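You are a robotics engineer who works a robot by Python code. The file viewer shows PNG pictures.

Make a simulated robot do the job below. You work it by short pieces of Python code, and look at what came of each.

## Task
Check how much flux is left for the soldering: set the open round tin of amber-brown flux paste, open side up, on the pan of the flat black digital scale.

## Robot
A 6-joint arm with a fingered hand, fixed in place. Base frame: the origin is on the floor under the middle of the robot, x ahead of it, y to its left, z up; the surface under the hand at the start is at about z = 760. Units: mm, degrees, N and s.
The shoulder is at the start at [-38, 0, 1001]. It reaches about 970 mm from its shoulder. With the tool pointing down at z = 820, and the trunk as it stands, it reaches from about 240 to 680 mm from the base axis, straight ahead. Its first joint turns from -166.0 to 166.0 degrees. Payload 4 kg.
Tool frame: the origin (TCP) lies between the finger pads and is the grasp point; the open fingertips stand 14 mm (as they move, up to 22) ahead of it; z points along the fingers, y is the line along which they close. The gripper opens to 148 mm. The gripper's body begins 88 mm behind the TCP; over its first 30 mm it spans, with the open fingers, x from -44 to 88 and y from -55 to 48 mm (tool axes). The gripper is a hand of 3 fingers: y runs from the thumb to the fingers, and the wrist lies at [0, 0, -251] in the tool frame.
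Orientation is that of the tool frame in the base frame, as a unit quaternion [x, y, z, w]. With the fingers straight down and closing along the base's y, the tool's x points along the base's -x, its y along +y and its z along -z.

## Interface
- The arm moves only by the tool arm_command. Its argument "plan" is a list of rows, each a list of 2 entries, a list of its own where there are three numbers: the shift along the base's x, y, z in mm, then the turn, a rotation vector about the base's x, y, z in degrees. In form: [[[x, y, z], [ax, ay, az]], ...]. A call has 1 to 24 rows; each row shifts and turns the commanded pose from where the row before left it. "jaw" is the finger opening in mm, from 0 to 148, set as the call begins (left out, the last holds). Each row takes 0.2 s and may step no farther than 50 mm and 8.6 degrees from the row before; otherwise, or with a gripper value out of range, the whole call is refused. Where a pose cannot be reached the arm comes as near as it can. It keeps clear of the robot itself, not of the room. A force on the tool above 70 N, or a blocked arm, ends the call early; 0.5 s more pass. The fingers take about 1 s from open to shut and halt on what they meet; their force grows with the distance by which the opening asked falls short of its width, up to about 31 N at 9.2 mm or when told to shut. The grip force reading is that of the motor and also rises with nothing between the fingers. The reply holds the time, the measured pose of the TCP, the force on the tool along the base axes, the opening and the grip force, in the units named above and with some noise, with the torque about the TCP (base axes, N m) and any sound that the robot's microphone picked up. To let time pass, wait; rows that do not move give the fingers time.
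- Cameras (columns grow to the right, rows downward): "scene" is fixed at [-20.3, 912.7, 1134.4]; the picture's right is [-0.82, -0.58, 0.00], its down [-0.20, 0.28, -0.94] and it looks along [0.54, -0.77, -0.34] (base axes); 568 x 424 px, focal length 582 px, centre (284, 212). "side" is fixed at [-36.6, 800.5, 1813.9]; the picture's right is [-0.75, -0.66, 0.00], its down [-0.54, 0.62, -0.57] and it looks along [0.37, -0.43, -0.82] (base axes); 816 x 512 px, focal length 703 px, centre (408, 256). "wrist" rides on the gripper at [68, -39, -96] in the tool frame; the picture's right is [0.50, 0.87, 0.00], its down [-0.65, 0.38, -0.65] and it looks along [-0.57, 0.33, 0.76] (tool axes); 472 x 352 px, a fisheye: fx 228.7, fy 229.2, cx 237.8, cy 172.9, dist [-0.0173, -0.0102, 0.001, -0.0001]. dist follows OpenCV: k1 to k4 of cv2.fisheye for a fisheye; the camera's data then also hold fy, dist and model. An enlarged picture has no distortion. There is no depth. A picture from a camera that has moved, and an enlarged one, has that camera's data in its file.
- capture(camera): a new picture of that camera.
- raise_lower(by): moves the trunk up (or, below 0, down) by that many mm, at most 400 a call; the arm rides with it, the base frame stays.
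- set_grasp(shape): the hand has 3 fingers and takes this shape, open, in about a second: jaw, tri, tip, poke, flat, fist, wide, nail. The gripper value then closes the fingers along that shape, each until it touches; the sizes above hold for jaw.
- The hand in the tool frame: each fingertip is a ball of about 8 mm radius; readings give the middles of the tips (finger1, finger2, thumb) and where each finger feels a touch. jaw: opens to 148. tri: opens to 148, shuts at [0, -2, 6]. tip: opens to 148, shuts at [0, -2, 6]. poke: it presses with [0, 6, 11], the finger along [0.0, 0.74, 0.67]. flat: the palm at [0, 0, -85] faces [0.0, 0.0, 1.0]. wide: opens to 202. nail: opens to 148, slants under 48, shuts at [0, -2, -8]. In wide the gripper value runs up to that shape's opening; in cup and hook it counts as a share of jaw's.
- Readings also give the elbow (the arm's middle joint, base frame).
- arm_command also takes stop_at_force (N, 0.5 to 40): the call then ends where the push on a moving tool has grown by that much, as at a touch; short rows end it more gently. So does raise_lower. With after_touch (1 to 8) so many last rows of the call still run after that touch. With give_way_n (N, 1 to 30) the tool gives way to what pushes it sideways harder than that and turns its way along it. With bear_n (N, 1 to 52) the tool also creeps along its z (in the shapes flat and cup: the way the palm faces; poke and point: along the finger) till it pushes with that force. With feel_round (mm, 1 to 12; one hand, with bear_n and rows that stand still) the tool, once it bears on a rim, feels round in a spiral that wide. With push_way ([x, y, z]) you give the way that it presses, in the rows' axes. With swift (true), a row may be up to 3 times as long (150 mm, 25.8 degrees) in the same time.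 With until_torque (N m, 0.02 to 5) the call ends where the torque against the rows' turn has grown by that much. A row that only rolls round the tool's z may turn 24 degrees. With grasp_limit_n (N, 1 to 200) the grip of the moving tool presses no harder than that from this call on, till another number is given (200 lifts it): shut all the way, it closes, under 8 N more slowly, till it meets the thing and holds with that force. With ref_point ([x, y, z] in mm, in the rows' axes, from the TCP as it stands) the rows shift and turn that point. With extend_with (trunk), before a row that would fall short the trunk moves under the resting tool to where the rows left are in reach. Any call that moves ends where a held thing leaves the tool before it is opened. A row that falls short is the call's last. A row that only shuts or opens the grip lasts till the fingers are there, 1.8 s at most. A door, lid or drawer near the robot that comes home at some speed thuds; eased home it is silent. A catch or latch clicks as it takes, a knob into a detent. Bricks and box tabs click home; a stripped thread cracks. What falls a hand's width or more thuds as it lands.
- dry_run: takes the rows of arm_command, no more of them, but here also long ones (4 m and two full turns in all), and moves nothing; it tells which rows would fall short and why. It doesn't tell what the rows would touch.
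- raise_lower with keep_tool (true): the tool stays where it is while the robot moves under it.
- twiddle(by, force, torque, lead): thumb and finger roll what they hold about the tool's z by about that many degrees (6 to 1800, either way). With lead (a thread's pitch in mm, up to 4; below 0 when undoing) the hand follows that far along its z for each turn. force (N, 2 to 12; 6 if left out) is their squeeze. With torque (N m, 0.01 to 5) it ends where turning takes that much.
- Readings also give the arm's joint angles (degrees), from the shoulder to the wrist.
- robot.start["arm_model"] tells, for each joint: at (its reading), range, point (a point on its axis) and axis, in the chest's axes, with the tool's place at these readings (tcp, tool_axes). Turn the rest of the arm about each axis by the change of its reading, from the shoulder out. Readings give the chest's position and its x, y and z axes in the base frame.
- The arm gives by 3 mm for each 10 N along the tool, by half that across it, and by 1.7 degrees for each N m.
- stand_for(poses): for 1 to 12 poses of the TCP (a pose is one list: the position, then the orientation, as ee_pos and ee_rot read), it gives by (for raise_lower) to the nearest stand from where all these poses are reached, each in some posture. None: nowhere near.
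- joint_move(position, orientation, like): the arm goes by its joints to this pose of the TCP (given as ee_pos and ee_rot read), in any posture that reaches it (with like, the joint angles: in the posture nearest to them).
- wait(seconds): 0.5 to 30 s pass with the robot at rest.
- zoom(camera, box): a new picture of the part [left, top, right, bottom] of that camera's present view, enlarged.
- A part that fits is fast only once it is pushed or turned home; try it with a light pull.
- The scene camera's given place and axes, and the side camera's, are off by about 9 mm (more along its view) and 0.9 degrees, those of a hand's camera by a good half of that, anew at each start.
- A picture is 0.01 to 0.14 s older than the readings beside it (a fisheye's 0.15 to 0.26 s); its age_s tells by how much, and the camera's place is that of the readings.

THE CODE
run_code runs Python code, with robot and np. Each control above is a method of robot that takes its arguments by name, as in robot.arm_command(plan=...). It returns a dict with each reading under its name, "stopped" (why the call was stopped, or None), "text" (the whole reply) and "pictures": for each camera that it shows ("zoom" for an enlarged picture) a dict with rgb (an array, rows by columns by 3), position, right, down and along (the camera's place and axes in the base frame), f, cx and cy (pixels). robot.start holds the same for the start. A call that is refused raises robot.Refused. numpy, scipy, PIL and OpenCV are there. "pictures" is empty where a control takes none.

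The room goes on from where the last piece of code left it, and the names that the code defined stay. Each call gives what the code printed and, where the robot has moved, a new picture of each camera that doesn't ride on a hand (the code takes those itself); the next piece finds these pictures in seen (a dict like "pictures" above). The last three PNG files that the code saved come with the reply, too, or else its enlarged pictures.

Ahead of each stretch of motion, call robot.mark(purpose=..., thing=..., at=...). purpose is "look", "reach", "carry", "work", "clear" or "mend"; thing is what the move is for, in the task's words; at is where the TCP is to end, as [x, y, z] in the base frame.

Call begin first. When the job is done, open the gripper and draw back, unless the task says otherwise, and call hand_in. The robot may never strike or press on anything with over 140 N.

Request:
begin()

```text
The code runs in /workdir/runs/start0.
clock: 0.0
ee_pos: [528.2, 192.9, 994.5]
ee_rot: [0.001, 1.0, 0.0, 0.0]
contact_force: [0.6, 0.5, -0.2]
wrist_torque: [0.0, 0.03, 0.05]
width: 147.9
grasp_force: 0.0
shape: jaw
fingertips: [[70.9, 40.8, 6.0], [-70.7, 40.4, 5.6], [0.1, -82.1, 6.7]]
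joint angles: [-20.8, 25.6, 0.0, 66.2, -4.1, 77.7, -68.7]
elbow: [206.3, 71.3, 1278.8]
trunk travel left (down, up): [-150.0, 167.0]
chest position: [-67.4, 0.7, 1005.2]
chest axes: [[0.9806, 0.0004, -0.196], [-0.0004, 1.0, 0.0], [0.196, 0.0001, 0.9806]]
at 0 s; pictures: scene, side
```

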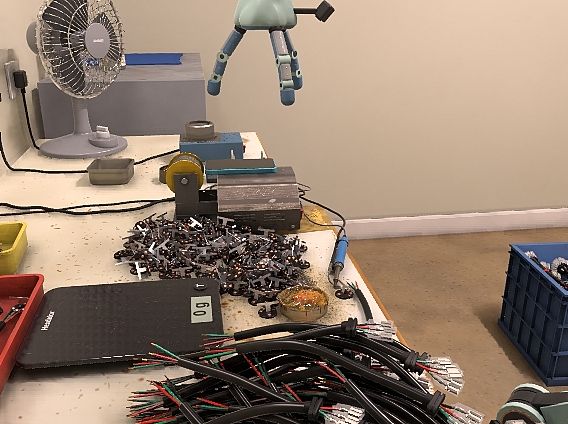

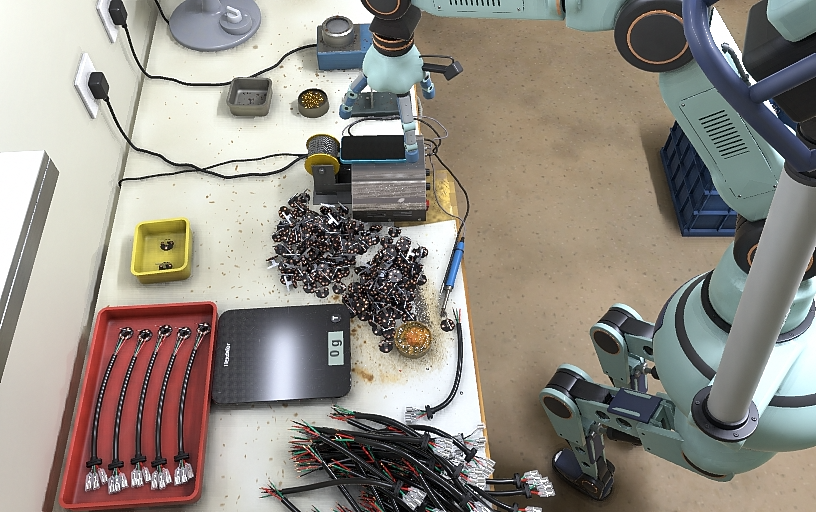

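```python
from PIL import Image
print(robot.start.keys())
print(robot.start['arm_model'])
for k,v in robot.start['pictures'].items():
    print(k,{a:b for a,b in v.items() if a!='rgb'})
z1=robot.zoom(camera='scene',box=[255,260,355,335])
z2=robot.zoom(camera='side',box=[360,295,480,385])
z3=robot.zoom(camera='side',box=[195,280,485,430])
for i,z in enumerate([z1,z2,z3]):
    p=z['pictures']['zoom']
    print({a:b for a,b in p.items() if a!='rgb'},p['rgb'].shape)
    Image.fromarray(p['rgb']).save(f'z{i}.png')
```

```text
dict_keys(['stopped', 'text', 'clock', 'ee_pos', 'ee_rot', 'contact_force', 'wrist_torque', 'width', 'grasp_force', 'shape', 'fingertips', 'joint angles', 'elbow', 'trunk travel left (down, up)', 'chest position', 'chest axes', 'pictures', 'arm_model'])
{'at': [-20.8, 25.56, 0.0, 66.2, -4.09, 77.68, -68.72], 'range': [[-164.0, 164.0], [-84.0, 118.0], [0.0, 0.0], [2.0, 147.0], [-164.0, 164.0], [-115.0, 115.0], [-172.0, 172.0]], 'point': [[30.0, 0.0, -167.5], [30.0, 0.0, 0.0], [75.3, 17.2, 101.3], [213.1, 69.5, 321.4], [317.5, 109.2, 356.0], [537.1, 192.6, 348.8], [550.8, 192.6, 280.2]], 'axis': [[0.0, 0.0, -1.0], [-0.3551, 0.9348, 0.0], [0.0, 0.0, 0.0], [-0.3551, 0.9348, 0.0], [0.9344, 0.3549, -0.0306], [-0.3562, 0.9317, -0.0713], [0.1963, 0.0, -0.9805]], 'slides': [False, False, False, False, False, False, False], 'tcp': [586.3, 192.6, 103.0], 'tool_axes': [[-0.9805, -0.0004, -0.1963], [-0.0004, 1.0, -0.0001], [0.1963, 0.0, -0.9805]]}
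scene {'position': array([ -20.3,  912.7, 1134.4]), 'right': array([-0.8169, -0.5768,  0.    ]), 'down': array([-0.1984,  0.281 , -0.939 ]), 'along': array([ 0.5416, -0.767 , -0.344 ]), 'f': 582.5, 'cx': 284.0, 'cy': 212.0, 'age_s': 0.094}
wrist {'position': array([ 457.7,  155.3, 1088.3]), 'right': array([-5.003e-01,  8.658e-01, -7.000e-04]), 'down': array([0.6546, 0.3788, 0.6543]), 'along': array([ 0.5668,  0.3269, -0.7562]), 'f': 228.7, 'cx': 237.8, 'cy': 172.9, 'fy': 229.2, 'dist': array([-0.0173, -0.0102,  0.001 , -0.0001]), 'model': 'fisheye', 'age_s': 0.182}
side {'position': array([ -36.6,  800.5, 1813.9]), 'right': array([-0.7545, -0.6564,  0.    ]), 'down': array([-0.5404,  0.6212, -0.5676]), 'along': array([ 0.3725, -0.4282, -0.8233]), 'f': 703.4, 'cx': 408.0, 'cy': 256.0, 'age_s': 0.082}
{'position': array([ -20.3,  912.7, 1134.4]), 'right': array([-0.8169, -0.5768,  0.    ]), 'down': array([-0.1984,  0.281 , -0.939 ]), 'along': array([ 0.5416, -0.767 , -0.344 ]), 'f': 3292.9, 'cx': 165.3, 'cy': -271.4, 'age_s': 0.094} (424, 568, 3)
{'position': array([ -36.6,  800.5, 1813.9]), 'right': array([-0.7545, -0.6564,  0.    ]), 'down': array([-0.5404,  0.6212, -0.5676]), 'along': array([ 0.3725, -0.4282, -0.8233]), 'f': 4001.3, 'cx': 339.7, 'cy': -221.9, 'age_s': 0.082} (512, 816, 3)
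{'position': array([ -36.6,  800.5, 1813.9]), 'right': array([-0.7545, -0.6564,  0.    ]), 'down': array([-0.5404,  0.6212, -0.5676]), 'along': array([ 0.3725, -0.4282, -0.8233]), 'f': 1979.1, 'cx': 599.3, 'cy': -22.6, 'age_s': 0.082} (512, 816, 3)
at 0 s; pictures: z0.png, z1.png, z2.png
```

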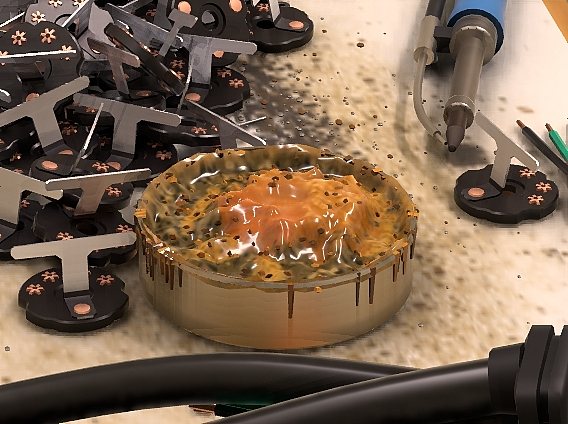

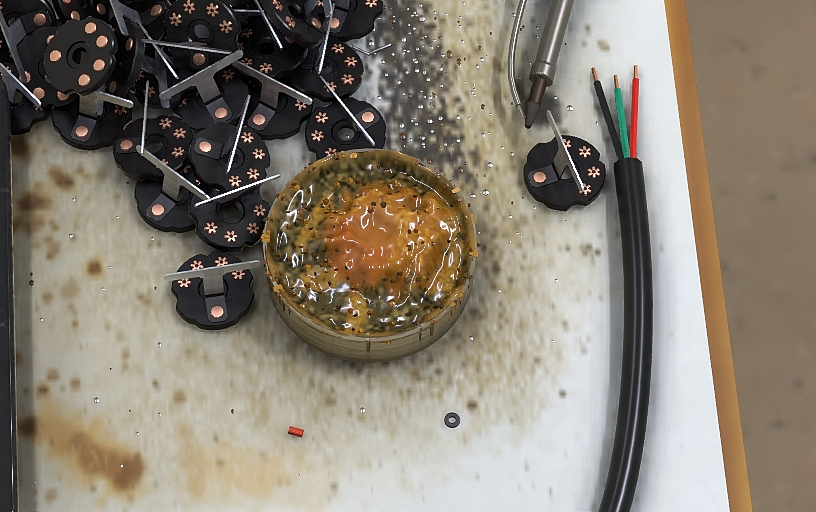

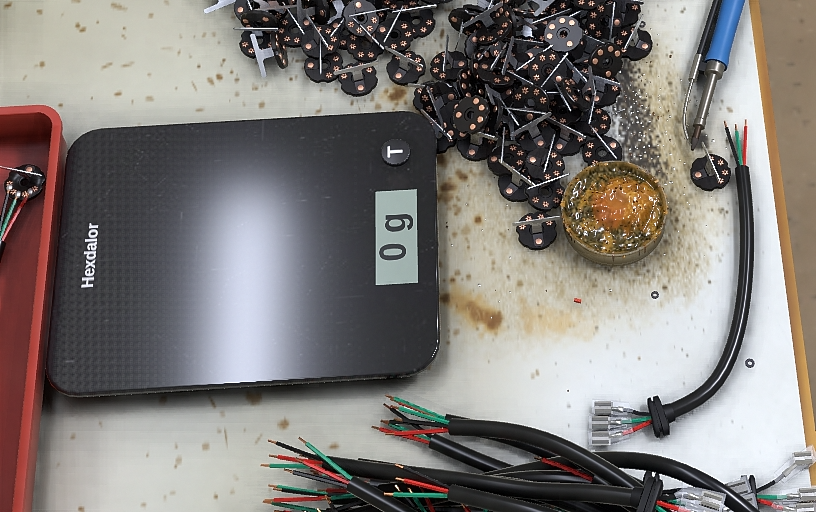

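```python
def ray(p,u,v):
    if p.get('model')=='fisheye':
        import cv2
        K=np.array([[p['f'],0,p['cx']],[0,p['fy'],p['cy']],[0,0,1.]])
        xy=cv2.fisheye.undistortPoints(np.array([[[u,v]]],float),K,np.array(p['dist'],float))[0,0]
    else:
        xy=[(u-p['cx'])/p['f'],(v-p['cy'])/p['f']]
    d=xy[0]*np.array(p['right'])+xy[1]*np.array(p['down'])+np.array(p['along'])
    return np.array(p['position'],float),d/np.linalg.norm(d)
def onz(p,u,v,z):
    o,d=ray(p,u,v); return o+d*(z-o[2])/d[2]
def tri(*rs):
    A=np.zeros((3,3));b=np.zeros(3)
    for o,d in rs:
        M=np.eye(3)-np.outer(d,d);A+=M;b+=M@o
    x=np.linalg.solve(A,b)
    return x,[np.linalg.norm(np.cross(x-o,d)) for o,d in rs]
def proj(p,X):
    X=np.array(X,float)-p['position']
    c=np.array([X@p['right'],X@p['down'],X@p['along']])
    if p.get('model')=='fisheye':
        r=np.hypot(c[0],c[1]);th=np.arctan2(r,c[2]);k=p['dist']
        td=th*(1+k[0]*th**2+k[1]*th**4+k[2]*th**6+k[3]*th**8)
        return np.array([p['f']*td*c[0]/r+p['cx'],p['fy']*td*c[1]/r+p['cy']])
    return np.array([p['f']*c[0]/c[2]+p['cx'],p['f']*c[1]/c[2]+p['cy']])
np.set_printoptions(precision=1,suppress=True)
P1,P2,P3=[z['pictures']['zoom'] for z in (z1,z2,z3)]
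print('rim centre',tri(ray(P1,277,213),ray(P2,370,245)))
print('iron tip',tri(ray(P1,452,149),ray(P2,529,127)))
print('rivet',tri(ray(P1,476,193),ray(P2,540,177)))
print('rivet2',tri(ray(P1,82,309),ray(P2,217,312)))
print('red wire',tri(ray(P1,519,122),ray(P2,594,68)))
S=robot.start['pictures']
Image.fromarray(S['wrist']['rgb']).resize((944,704),Image.LANCZOS).save('w0.png')
z4=robot.zoom(camera='side',box=[220,10,400,130])
z5=robot.zoom(camera='scene',box=[0,240,250,400])
Image.fromarray(z4['pictures']['zoom']['rgb']).save('z4.png')
Image.fromarray(z5['pictures']['zoom']['rgb']).save('z5.png')
```

```text
rim centre (array([314.3, 390.4, 797.5]), [np.float64(4.318213843923581), np.float64(4.318213843923714)])
iron tip (array([308.6, 325.8, 786.9]), [np.float64(4.750951635012739), np.float64(4.750951635012786)])
rivet (array([296.8, 335. , 783.3]), [np.float64(4.822242831633009), np.float64(4.822242831633031)])
rivet2 (array([336.5, 430.7, 786.2]), [np.float64(3.8112910796699415), np.float64(3.8112910796698456)])
red wire (array([308.8, 294.4, 780.6]), [np.float64(4.633088102517417), np.float64(4.633088102517419)])
at 0 s; pictures: w0.png, z4.png, z5.png
```

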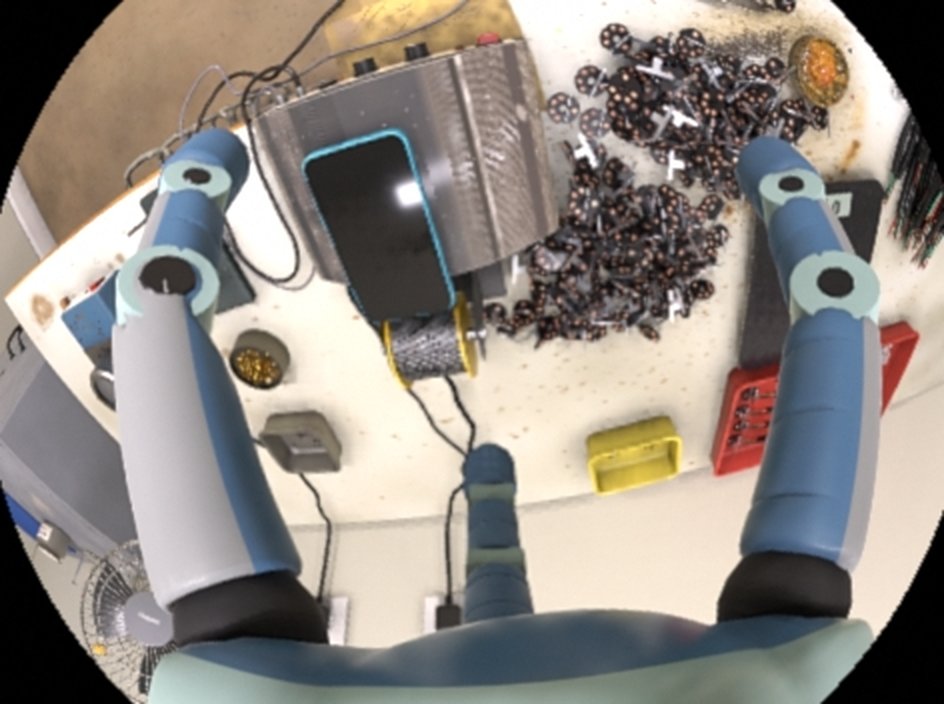

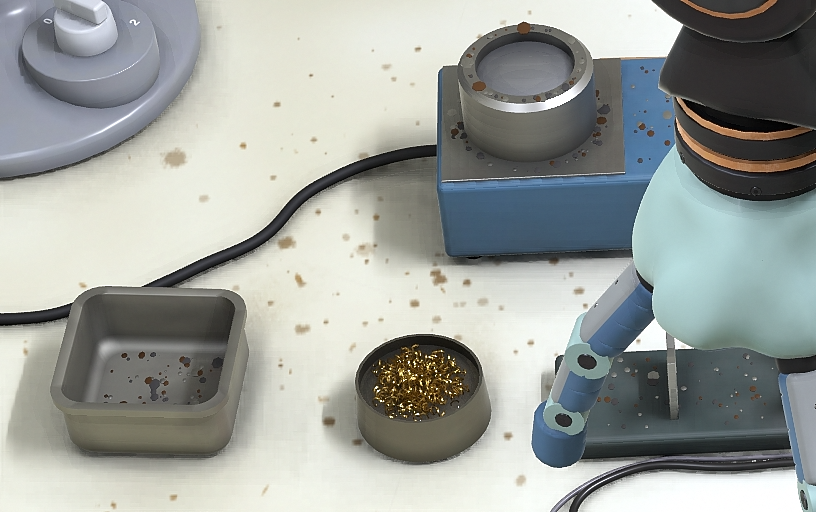

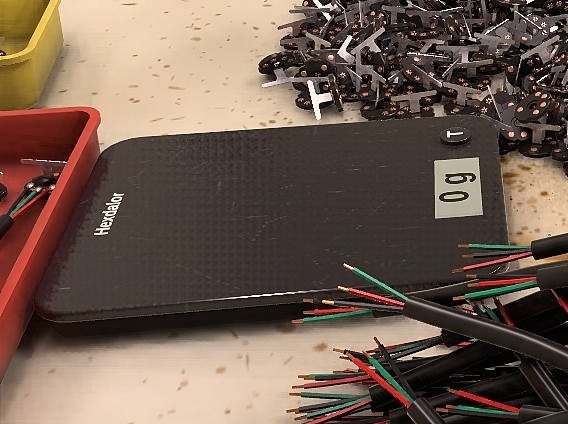

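```python
from scipy.spatial.transform import Rotation as Rot
R0=Rot.from_quat(robot.start['ee_rot']); T0=np.array(robot.start['ee_pos'])
tips=[T0+R0.apply(t) for t in robot.start['fingertips']]
for t in tips: print(t,proj(S['scene'],t),proj(S['side'],t),proj(S['wrist'],t)*2)
za=robot.zoom(camera='scene',box=[190,0,350,120])['pictures']['zoom']
zb=robot.zoom(camera='side',box=[310,50,490,170])['pictures']['zoom']
zc=robot.zoom(camera='wrist',box=[350,0,450,80])['pictures']['zoom']
for t in tips: print(proj(za,t),proj(zb,t))
print({a:b for a,b in zc.items() if a!='rgb'})
for n,p in zip('abc',(za,zb,zc)): Image.fromarray(p['rgb']).resize((p['rgb'].shape[1]*2,p['rgb'].shape[0]*2),Image.LANCZOS).save(f'z{n}.png')
```

```text
[457.4 233.8 988.5] [284.9 107.7] [407.5 160.3] [737.2 208.4]
[599.  233.2 988.9] [210.8  98.2] [343.  117.8] [467.8 485.5]
[527.9 110.8 987.8] [292.9  93.1] [423.9  99. ] [199.2 207.9]
[336.8 380.6] [440.1 470.7]
[ 74.9 346.9] [164.7 289.5]
[364.9 329. ] [509.9 209.2]
{'position': array([ 457.7,  155.3, 1088.3]), 'right': array([-0.5,  0.9, -0. ]), 'down': array([0.7, 0.4, 0.7]), 'along': array([ 0.6,  0.3, -0.8]), 'f': 282.9, 'cx': -134.8, 'cy': 606.5, 'age_s': 0.182}
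at 0 s; pictures: za.png, zb.png, zc.png
```

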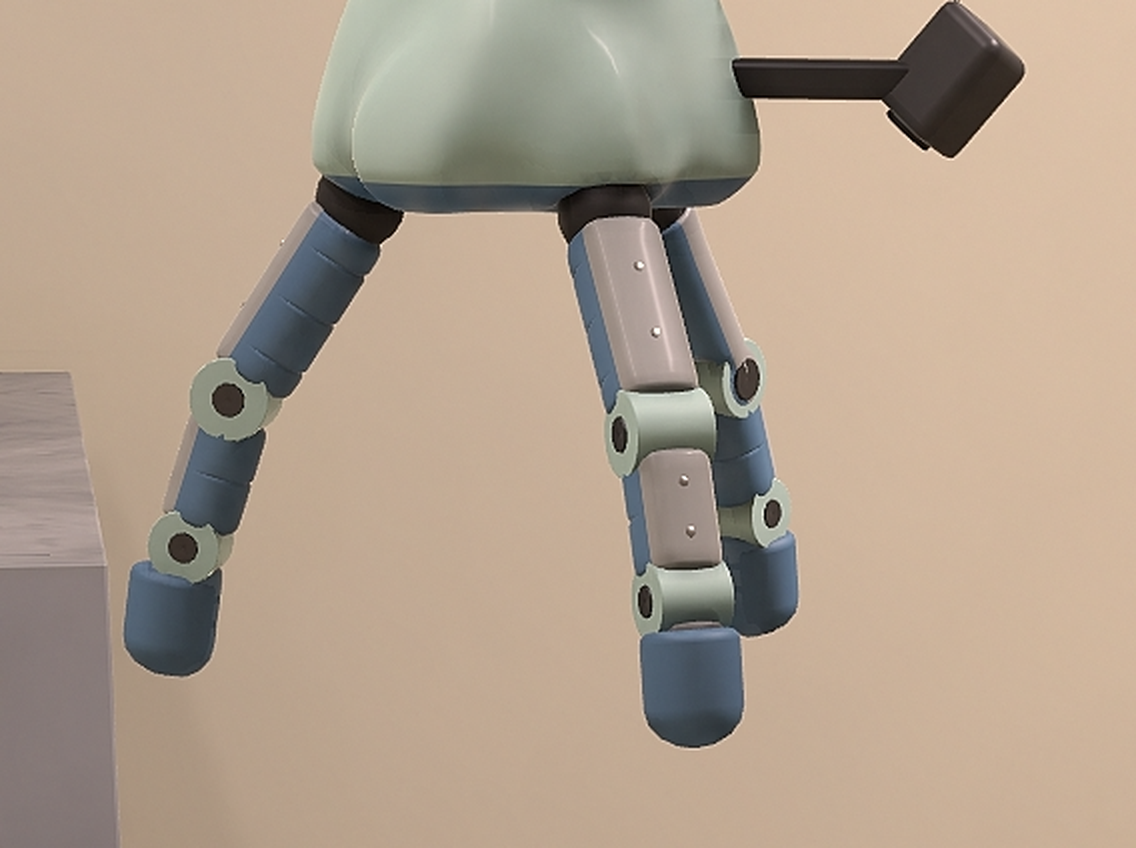

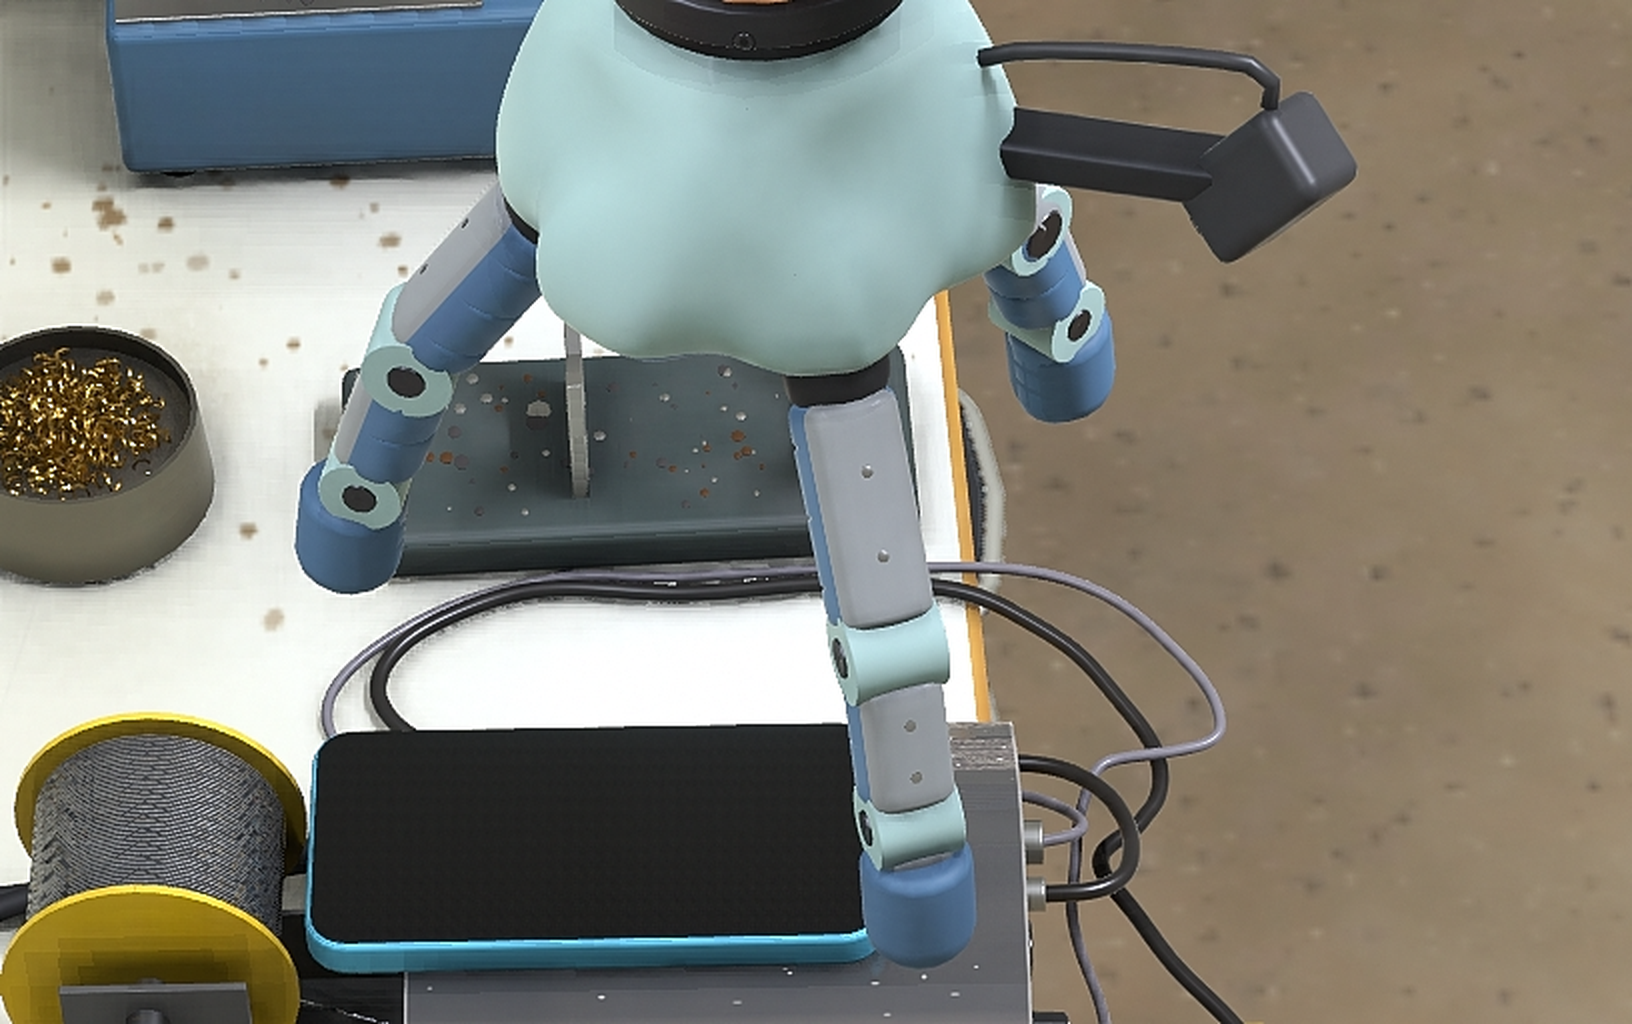

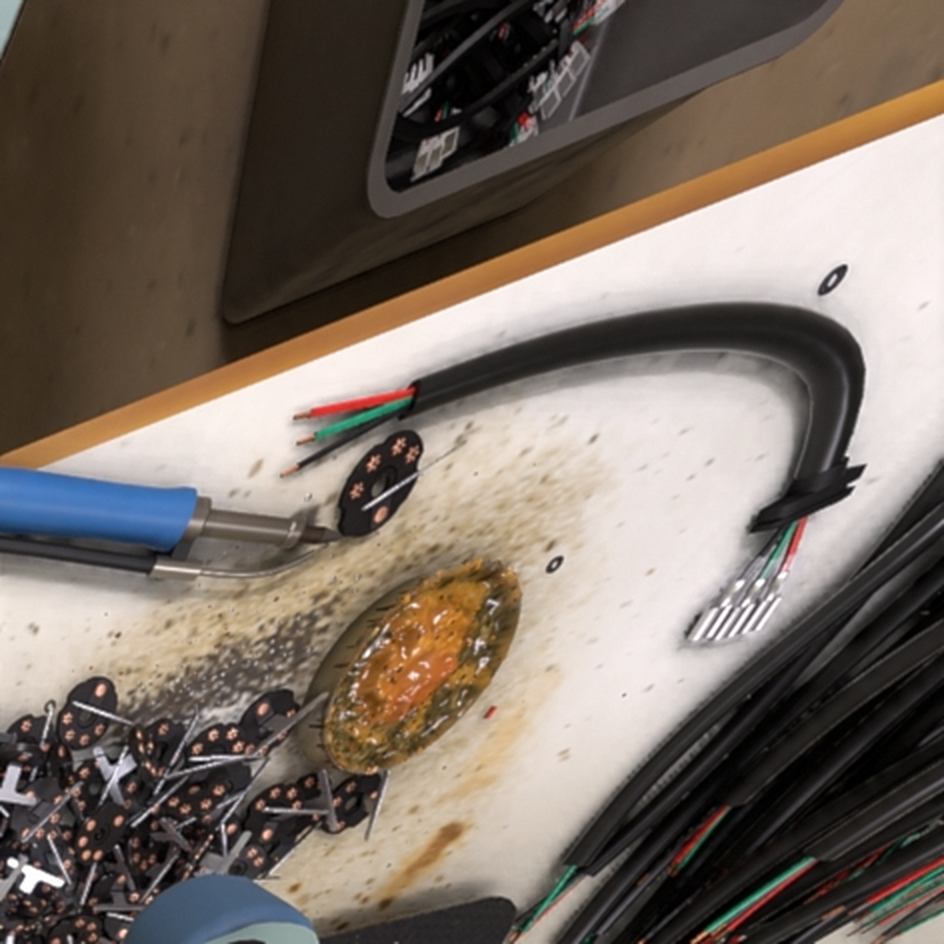

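```python
from scipy.optimize import least_squares
P4=z4['pictures']['zoom'];P5=z5['pictures']['zoom']
def adj(p,c):
    q=dict(p);R=Rot.from_rotvec(np.radians(c[3:6]))
    q['position']=np.array(p['position'])+c[:3]
    for k in('right','down','along'): q[k]=R.apply(p[k])
    return q
# cam index 0 scene,1 side,2 wrist
known=[(tips[0],[(0,za,693/2,705/2),(1,zb,918/2,917/2)]),
       (tips[1],[(0,za,170/2,639/2),(1,zb,349/2,546/2)]),
       (tips[2],[(0,za,755/2,600/2),(1,zb,1061/2,376/2)])]
pts={
'iron':[(0,P1,452,149),(1,P2,529,127),(2,zc,340/2,537/2)],
'rivet':[(0,P1,476,193),(1,P2,540,177),(2,zc,380/2,514/2)],
'rivet2':[(0,P1,82,309),(1,P2,217,312)],
'blackwire':[(0,P1,519,122),(1,P2,594,68),(2,zc,281/2,476/2)],
'greenwire':[(0,P1,547,125),(1,P2,616,76),(2,zc,298/2,443/2)],
'washer':[(1,P2,452,420),(2,zc,555/2,564/2)],
'redbit':[(1,P2,296,432),(2,zc,490/2,712/2)],
'washer2':[(1,P3,750,363),(2,zc,833/2,280/2)],
'T':[(0,P5,455,135),(1,P3,396,152)],
'lcd1':[(0,P5,434,160),(1,P3,375,191)],
'lcd2':[(0,P5,478,157),(1,P3,416,189)],
'lcd3':[(0,P5,483,214),(1,P3,417,283)],
'lcd4':[(0,P5,435,218),(1,P3,376,285)],
'H':[(0,P5,101,233),(1,P3,87,285)],
'scr1':[(0,za,639/2,265/2),(1,zb,867/2,471/2)],
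'scr2':[(0,za,655/2,331/2),(1,zb,883/2,556/2)],
'scr3':[(0,za,684/2,480/2),(1,zb,910/2,726/2)],
'scr4':[(0,za,690/2,531/2),(1,zb,916/2,777/2)],
'j1':[(0,za,228/2,400/2),(1,zb,405/2,381/2)],
'j2':[(0,za,182/2,548/2),(1,zb,359/2,498/2)],
'j3':[(0,za,772/2,513/2),(1,zb,1079/2,324/2)],
}
names=list(pts)
X0=[tri(*[ray(p,u,v) for c,p,u,v in pts[n]])[0] for n in names]
def res(x):
    C=x[:18].reshape(3,6);X=x[18:].reshape(-1,3);r=[]
    for i,s in enumerate([1,1,.55]): r+=list(C[i,:3]/(6*s))+list(C[i,3:]/(.55*s))
    def e(Xp,c,p,u,v,sig):
        o,d=ray(adj(p,C[c]),u,v);return list(np.cross(Xp-o,d)/sig)
    for Xp,obs in known:
        for ob in obs: r+=e(Xp,*ob,1.2)
    for n,Xp in zip(names,X):
        for ob in pts[n]: r+=e(Xp,*ob,.5)
    return np.array(r)
sol=least_squares(res,np.r_[np.zeros(18),np.ravel(X0)])
C=sol.x[:18].reshape(3,6);print(C,sol.cost)
for n,x in zip(names,sol.x[18:].reshape(-1,3)): print(n,x)
A1,A2,A3,A5,Ac=adj(P1,C[0]),adj(P2,C[1]),adj(P3,C[1]),adj(P5,C[0]),adj(zc,C[2])
c,e=tri(ray(A1,277,213),ray(A2,370,245));print('rim',c,e)
for uv in[(264,245),(476,245),(370,150),(370,338)]: print(onz(A2,*uv,c[2]))
for uv in[(136,213),(418,213),(277,145),(277,283)]: print(onz(A1,*uv,c[2]))
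```

```text
[[-10.    5.7   2.4   0.5   0.7   0.6]
 [  9.2  -5.5 -12.9   0.3  -0.    0. ]
 [  8.7   0.8   0.6   0.1  -0.4  -0.3]] 17.907240951932742
iron [314.1 323.7 771. ]
rivet [302.2 332.5 767. ]
rivet2 [344.1 427.4 767.4]
blackwire [314.1 292.9 765.1]
greenwire [307.4 290.6 765.3]
washer [272.8 407.1 762.3]
redbit [303.5 438.9 762.5]
washer2 [206.  404.1 762. ]
T [441.  444.8 783.2]
lcd1 [432.5 470.7 781.8]
lcd2 [415.4 454.1 781.9]
lcd3 [372.9 497.  782.6]
lcd4 [390.  513.1 782.1]
H [513.2 619.7 781.6]
scr1 [ 479.9  221.  1073.1]
scr2 [ 472.6  225.4 1060.9]
scr3 [ 460.1  232.5 1033.3]
scr4 [ 457.3  234.1 1023.6]
j1 [ 580.9  233.2 1041.1]
j2 [ 591.2  238.1 1009.3]
j3 [ 519.4  114.7 1009.9]
rim [320.6 387.7 780.7] [np.float64(0.07042413128191533), np.float64(0.07042413128194366)]
[343.4 407.5 780.7]
[297.6 367.8 780.7]
[340.8 364.2 780.7]
[301.3 409.9 780.7]
[345.5 406.  780.7]
[295.8 369.4 780.7]
[338.2 361.7 780.7]
[304.  412.4 780.7]
at 0 s; pictures: none, as the robot has not moved
```

```python
import cv2
def ortho(p,z,x0,x1,y0,y1,s):
    xs=np.arange(x1,x0,-1/s);ys=np.arange(y1,y0,-1/s)
    Xg,Yg=np.meshgrid(xs,ys,indexing='ij')
    D=np.stack([Xg,Yg,np.full_like(Xg,z)],-1)-p['position']
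    w=D@p['along'];u=p['f']*(D@p['right'])/w+p['cx'];v=p['f']*(D@p['down'])/w+p['cy']
    im=cv2.remap(p['rgb'],u.astype('f4'),v.astype('f4'),cv2.INTER_CUBIC)
    f=lambda x,y:(int(round((y1-y)*s)),int(round((x1-x)*s)))
    return np.ascontiguousarray(im),f
def grid(im,f,x0,x1,y0,y1,st):
    for x in range(x0,x1+1,st):
        cv2.putText(im,str(x),(2,f(x,y1)[1]+4),0,.45,(255,0,0),1)
        for y in range(y0,y1+1,st): cv2.circle(im,f(x,y),1,(255,0,0),-1)
    for y in range(y0,y1+1,st): cv2.putText(im,str(y),(f(x1,y)[0]-12,14),0,.45,(255,0,0),1)
im,f=ortho(A2,768,240,400,300,480,5);grid(im,f,240,400,300,480,20)
cv2.circle(im,f(320.6,387.7),int(30.5*5),(0,255,0),1)
Image.fromarray(im).save('o1.png')
im,f=ortho(A3,782,240,620,300,700,2.4);grid(im,f,240,620,300,700,40)
Image.fromarray(im).save('o2.png')
for uv in[(72,130),(437,110),(440,373),(47,393)]: print(onz(A3,*uv,782))
```

```text
[597.1 559.6 782. ]
[443.  407.7 782. ]
[326.1 527.6 782. ]
[480.1 676.8 782. ]
at 0 s; pictures: o1.png, o2.png
```

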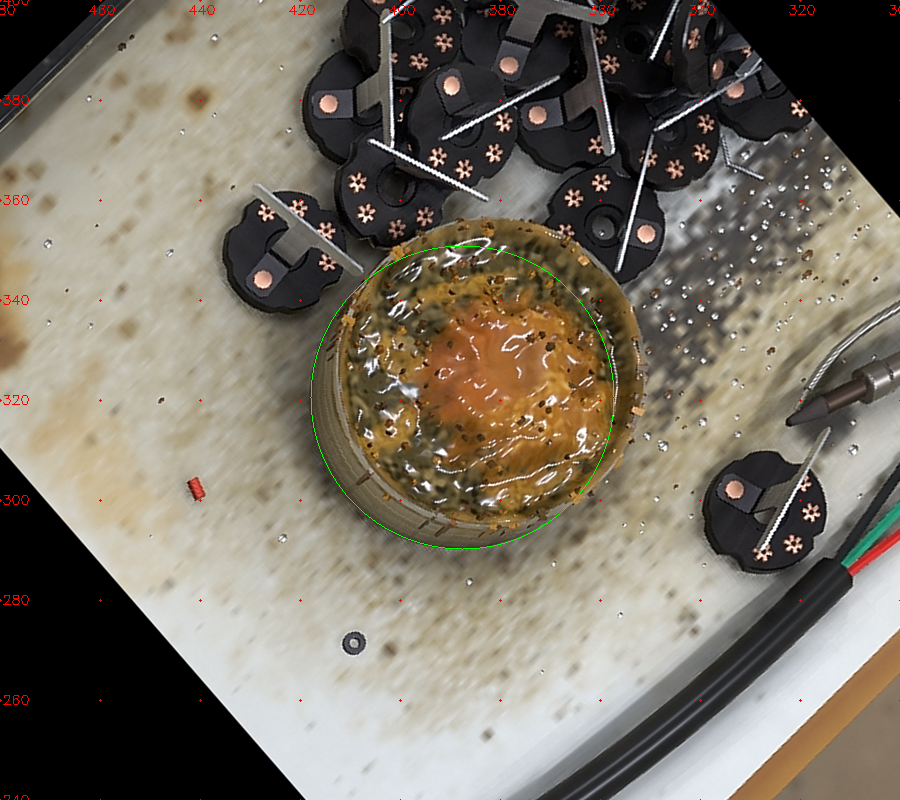

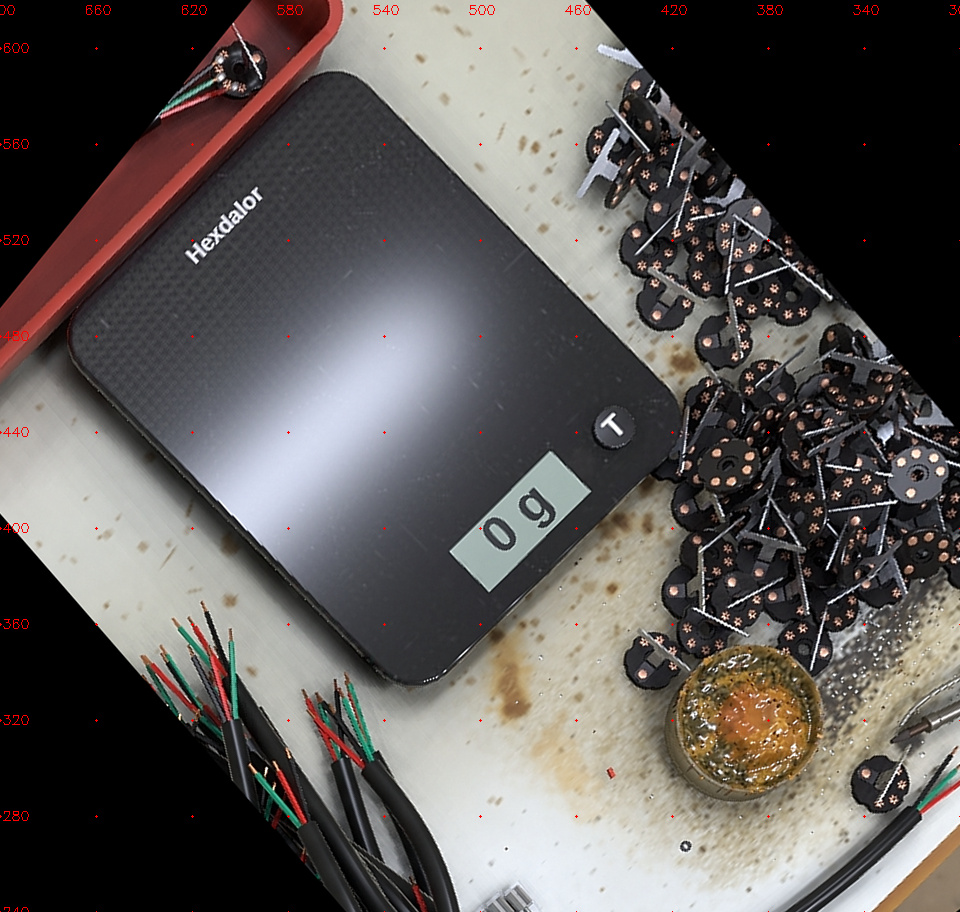

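```python
zs=adj(robot.zoom(camera='scene',box=[240,262,334,332])['pictures']['zoom'],C[0])
zd=adj(robot.zoom(camera='side',box=[345,290,475,372])['pictures']['zoom'],C[1])
zw=adj(robot.zoom(camera='wrist',box=[370,20,430,75])['pictures']['zoom'],C[2])
for n,p in zip('sdw',(zs,zd,zw)): Image.fromarray(p['rgb']).resize((p['rgb'].shape[1]*2,p['rgb'].shape[0]*2),Image.LANCZOS).save(f'z{n}.png')
```

```text
at 0 s; pictures: zs.png, zd.png, zw.png
```

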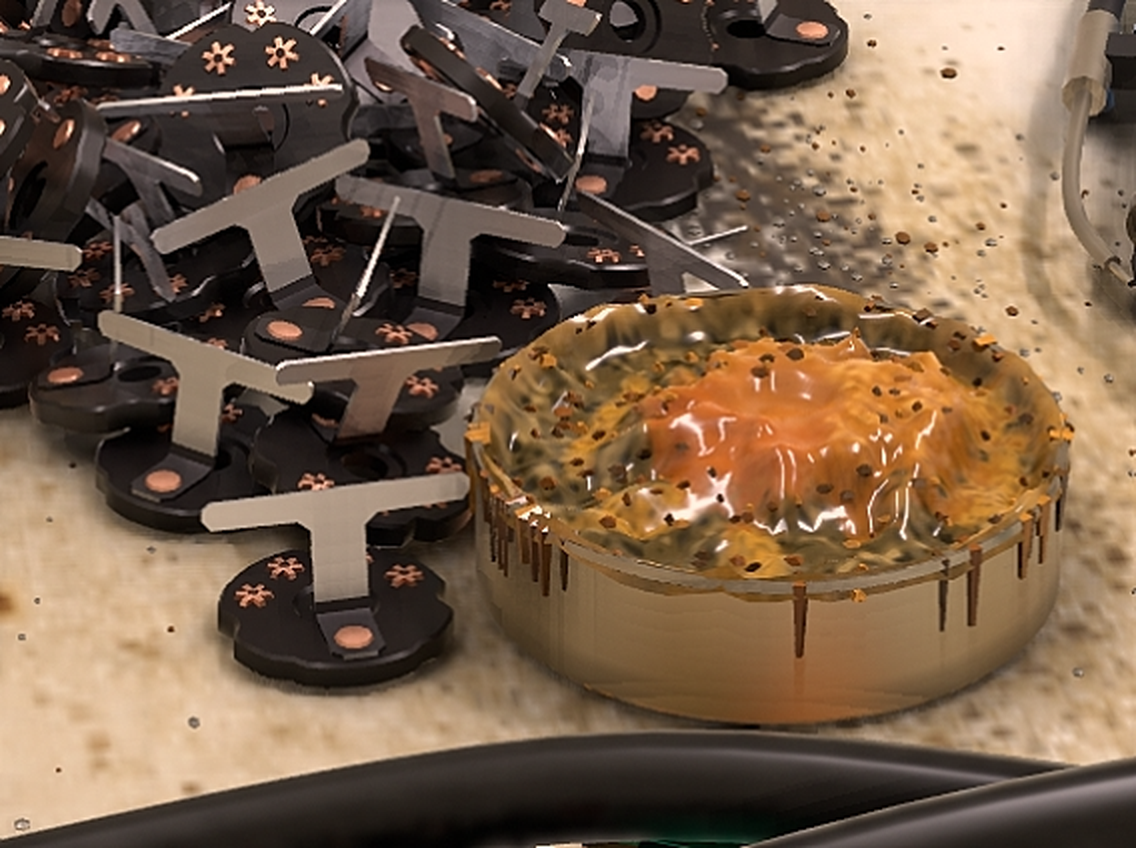

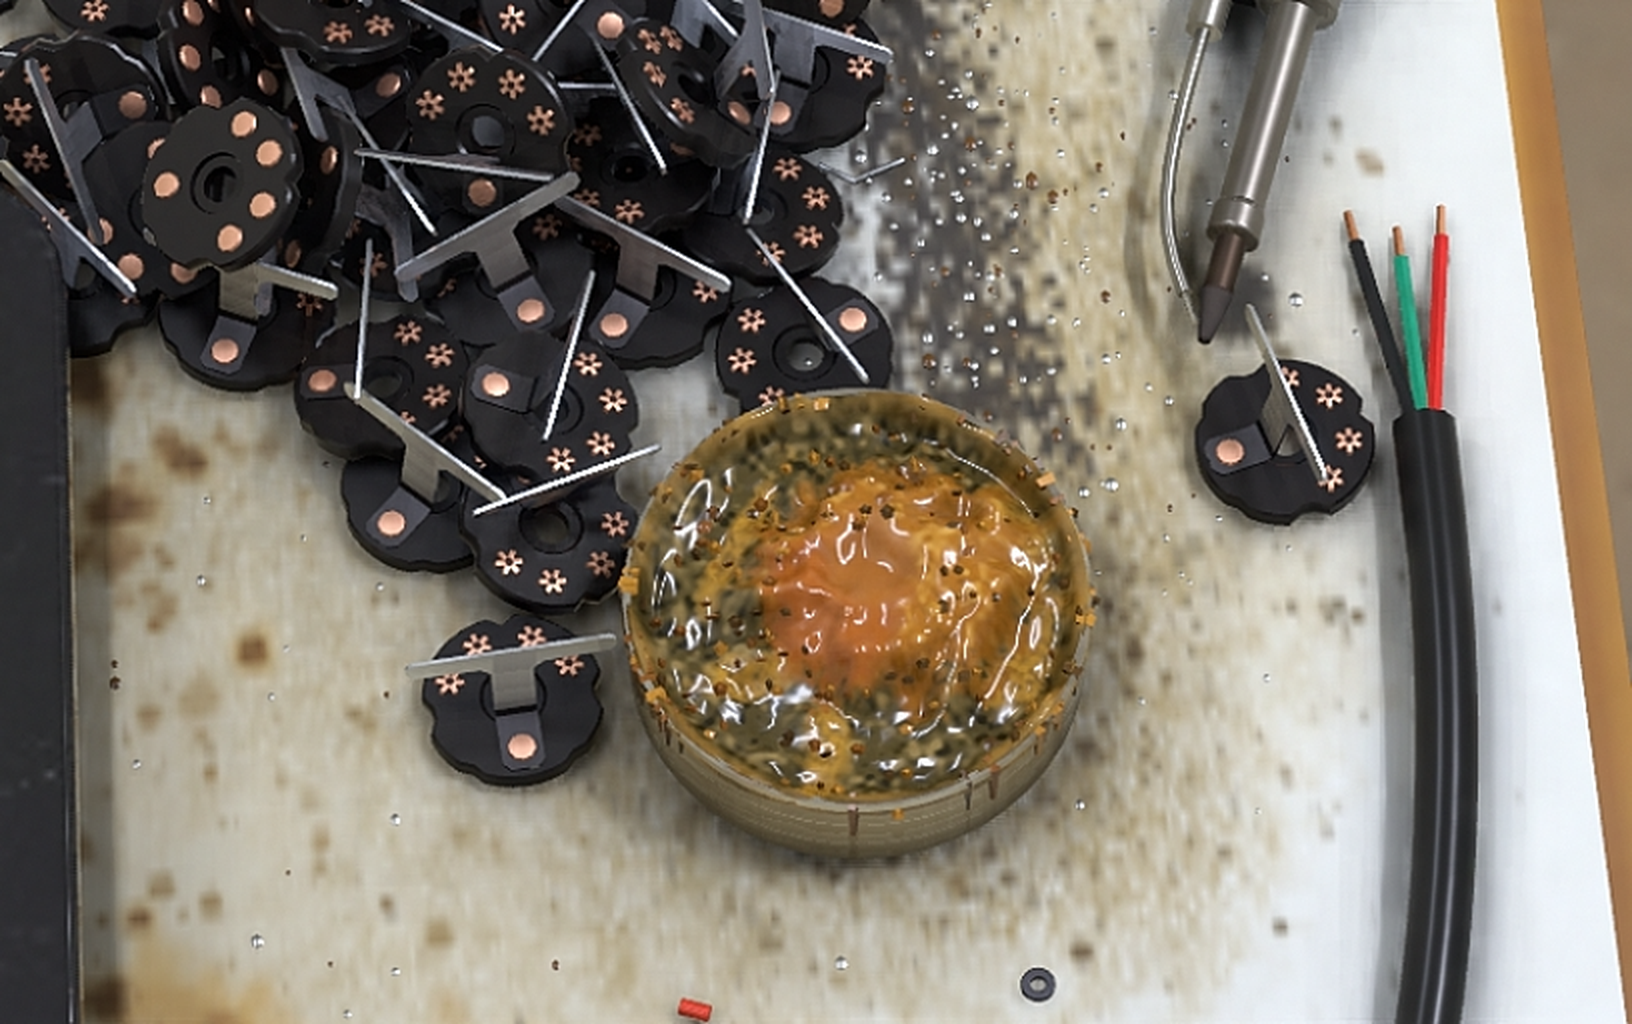

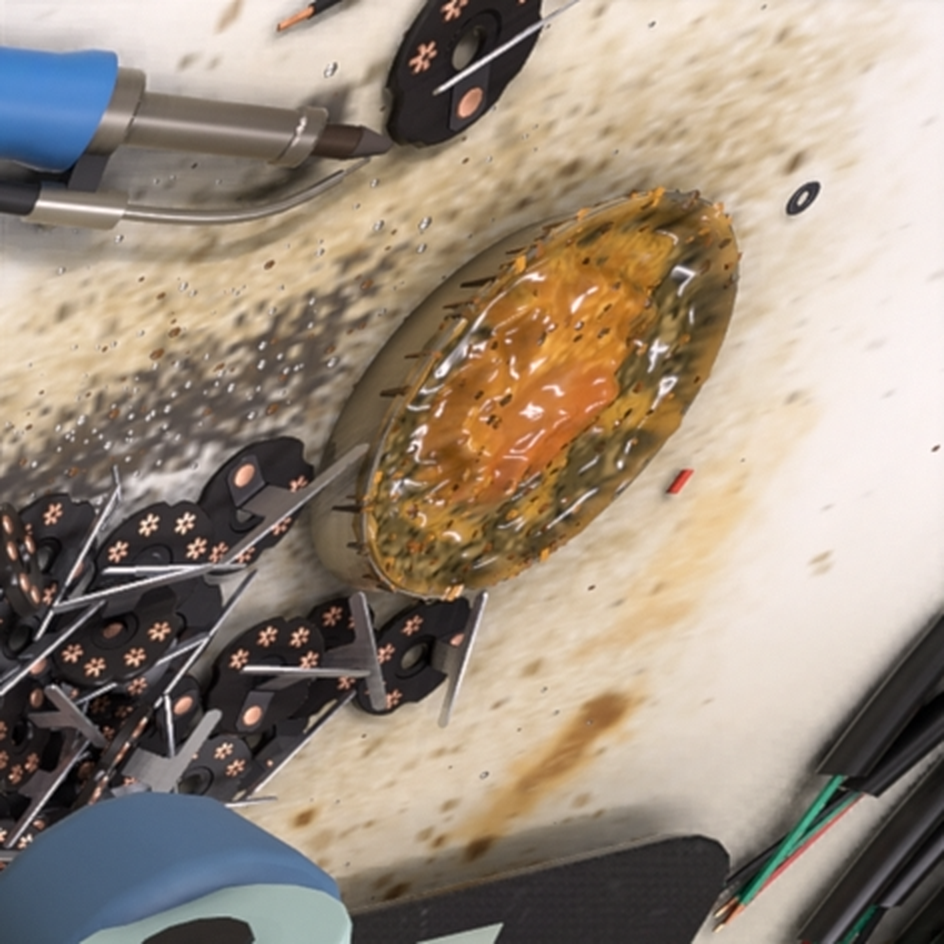

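```python
def T2(a,b): 
    x,e=tri(ray(zs,a[0]/2,a[1]/2),ray(zd,b[0]/2,b[1]/2));return x,round(e[0],2)
bl={'A':[((203,505),(408,667)),((467,474),(614,635))],
'B':[((277,364),(476,512)),((499,339),(659,449))],
'C':[((579,194),(749,232)),((747,281),(866,378))],
'D':[((343,322),(546,437)),((398,198),(592,272))],
'E':[((337,177),(556,196)),((563,224),(729,281))],
'G':[((100,312),(347,384)),((312,385),(505,494))]}
B={}
tc=np.array([320.6,387.7])
for k,v in bl.items():
    B[k]=[]
    for a,b in v:
        x,e=T2(a,b);B[k].append(x);d=x[:2]-tc
        print(k,x,e,'r',np.hypot(*d).round(1),'ang',np.degrees(np.arctan2(d[1],d[0])).round(0))
# rim
for a,b in[((478,432),(630,582)),((987,341),(1046,481)),((1062,433),(1086,620)),((859,596),(898,815)),((800,587),(853,811)),((800,657),(853,838))]:
    x,e=T2(a,b);d=x[:2]-tc;print(x,e,np.hypot(*d))
B['F']=[onz(zd,1251/2,307/2,780),onz(zd,1325/2,480/2,780)];print(B['F'])
discs={k:onz(zd,u/2,v/2,766) for k,(u,v) in dict(A=(513,693),B=(548,525),C=(804,355),F=(1286,438),E=(640,285)).items()}
discs['D']=onz(zd,550/2,410/2,770)
print(discs)
print(onz(zd,1286/2,438/2,766)-onz(zd,1375/2,438/2,766))
def segd(p,a,b):
    t=np.clip((p-a)@(b-a)/((b-a)@(b-a)),0,1);return np.linalg.norm(p-a-t*(b-a))
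for ang in range(-70,100,4):
    u=np.array([np.cos(np.radians(ang)),np.sin(np.radians(ang))])
    print(ang,[ (lambda l:(min(l)[1],round(float(min(l)[0]),1)))([(segd(tc+u*r,b[0][:2],b[1][:2]),k) for k,b in B.items()]) for r in(39,43,47)])
```

```text
A [358.5 433.2 780.4] 0.18 r 59.2 ang 50.0
A [341.4 412.  780. ] 0.01 r 32.0 ang 49.0
B [365.3 412.3 784.9] 0.14 r 51.0 ang 29.0
B [355.  387.8 780.4] 0.01 r 34.4 ang 0.0
C [368.1 354.9 779.8] 0.04 r 57.7 ang -35.0
C [341.3 361.8 780.5] 0.08 r 33.2 ang -51.0
D [367.3 397.5 782.7] 0.78 r 47.7 ang 12.0
D [377.7 375.4 784.9] 0.08 r 58.4 ang -12.0
E [391.3 368.  780.2] 0.19 r 73.4 ang -16.0
E [364.8 362.6 780.3] 0.02 r 50.9 ang -30.0
G [392.9 407.4 780.1] 0.07 r 75.0 ang 15.0
G [366.3 405.5 779.2] 0.07 r 49.0 ang 21.0
[344.9 405.1 780.5] 0.14 29.8871136776084
[313.3 358.  780.6] 0.04 30.535481793165783
[296.2 370.5 780.9] 0.09 29.85263238561182
[297.  407.  778.9] 0.06 30.461820311986518
[301.4 410.9 780.3] 0.12 30.112501927418748
[301.4 410.8 772.3] 0.05 30.041074237162718
[array([309.8, 319.8, 780. ]), array([285.9, 333.6, 780. ])]
{'A': array([350.8, 421.8, 766. ]), 'B': array([364. , 400.3, 766. ]), 'C': array([355.2, 358.5, 766. ]), 'F': array([298.2, 325.8, 766. ]), 'E': array([379.1, 364.9, 766. ]), 'D': array([373.8, 388.7, 770. ])}
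[9.  7.8 0. ]
-70 [('C', 13.0), ('C', 15.7), ('C', 18.8)]
-66 [('C', 10.8), ('C', 13.7), ('C', 16.9)]
-62 [('C', 8.8), ('C', 11.8), ('C', 14.8)]
-58 [('C', 6.9), ('C', 9.7), ('C', 12.5)]
-54 [('C', 4.9), ('C', 7.5), ('C', 10.0)]
-50 [('C', 2.8), ('C', 5.1), ('C', 7.4)]
-46 [('C', 0.5), ('C', 2.6), ('C', 4.7)]
-42 [('C', 1.9), ('C', 0.0), ('C', 1.8)]
-38 [('C', 4.3), ('C', 2.7), ('C', 1.1)]
-34 [('C', 6.9), ('C', 5.5), ('C', 4.2)]
-30 [('C', 9.5), ('E', 7.9), ('E', 3.9)]
-26 [('C', 12.1), ('E', 8.4), ('E', 5.0)]
-22 [('E', 13.3), ('E', 10.0), ('E', 7.5)]
-18 [('B', 12.4), ('E', 12.3), ('E', 10.3)]
-14 [('B', 10.1), ('B', 12.8), ('D', 10.0)]
-10 [('B', 7.9), ('B', 10.9), ('D', 8.0)]
-6 [('B', 6.0), ('B', 9.5), ('D', 6.2)]
-2 [('B', 4.7), ('D', 8.2), ('D', 4.6)]
2 [('B', 3.7), ('D', 6.9), ('D', 3.2)]
6 [('B', 2.5), ('D', 5.8), ('D', 2.0)]
10 [('B', 1.1), ('B', 4.4), ('D', 1.0)]
14 [('B', 0.5), ('B', 2.7), ('D', 1.9)]
18 [('B', 2.2), ('B', 0.9), ('G', 3.5)]
22 [('B', 4.0), ('B', 1.2), ('B', 1.7)]
26 [('B', 6.0), ('B', 3.4), ('B', 0.7)]
30 [('B', 8.1), ('B', 5.7), ('B', 3.3)]
34 [('B', 10.3), ('B', 8.1), ('B', 6.0)]
38 [('A', 7.9), ('A', 8.8), ('B', 8.8)]
42 [('A', 5.2), ('A', 5.8), ('A', 6.5)]
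46 [('A', 2.5), ('A', 2.9), ('A', 3.2)]
50 [('A', 0.2), ('A', 0.1), ('A', 0.0)]
54 [('A', 2.9), ('A', 3.1), ('A', 3.3)]
58 [('A', 5.6), ('A', 6.1), ('A', 6.6)]
62 [('A', 8.3), ('A', 9.1), ('A', 9.8)]
66 [('A', 11.0), ('A', 12.0), ('A', 13.0)]
70 [('A', 13.6), ('A', 14.9), ('A', 16.2)]
74 [('A', 16.1), ('A', 17.7), ('A', 19.2)]
78 [('A', 18.6), ('A', 20.4), ('A', 22.2)]
82 [('A', 21.0), ('A', 23.0), ('A', 25.1)]
86 [('A', 23.3), ('A', 25.6), ('A', 27.9)]
90 [('A', 25.5), ('A', 28.0), ('A', 30.5)]
94 [('A', 27.7), ('A', 30.2), ('A', 33.0)]
98 [('A', 29.9), ('A', 32.5), ('A', 35.3)]
at 0 s; pictures: none, as the robot has not moved
```

```python
Rdown=Rot.from_quat([0,1,0,0])
def Q(yaw): return (Rot.from_euler('z',yaw,degrees=True)*Rdown).as_quat().round(5).tolist()
for tgt in[(470,552),(461,543),(455,535)]:
    r=robot.stand_for(poses=[[320.6,387.7,781]+Q(-47),[320.6,387.7,850]+Q(-47),[*tgt,835]+Q(-47),[*tgt,800]+Q(-47)])
    print(tgt,r['text'])
r=robot.dry_run(plan=[[[320.6-528.2,387.7-192.9,850-994.5],[0,0,-47]],[[0,0,-69],[0,0,0]],[[0,0,55],[0,0,0]],[[461-320.6,543-387.7,0],[0,0,0]],[[0,0,-35],[0,0,0]]])
print(r['text'])
```

```text
(470, 552) by: None
(461, 543) by: None
(455, 535) by: None
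would fall short: row 4, 5 (row 4: the arm is stretched; short by 18.0 mm and 0.0 degrees; no clear posture reaches the last pose from here; it does with the tool turned by [10.0, -11.0, 0.0] degrees about the base axes; with extend_with the robot looks for a place from which the rows are in reach)
fingertips at the last pose, as now bent (base frame): [[442.0, 623.0, 793.0], [539.0, 519.0, 793.0], [401.0, 487.0, 793.0]]
at 0 s; pictures: scene, side
```

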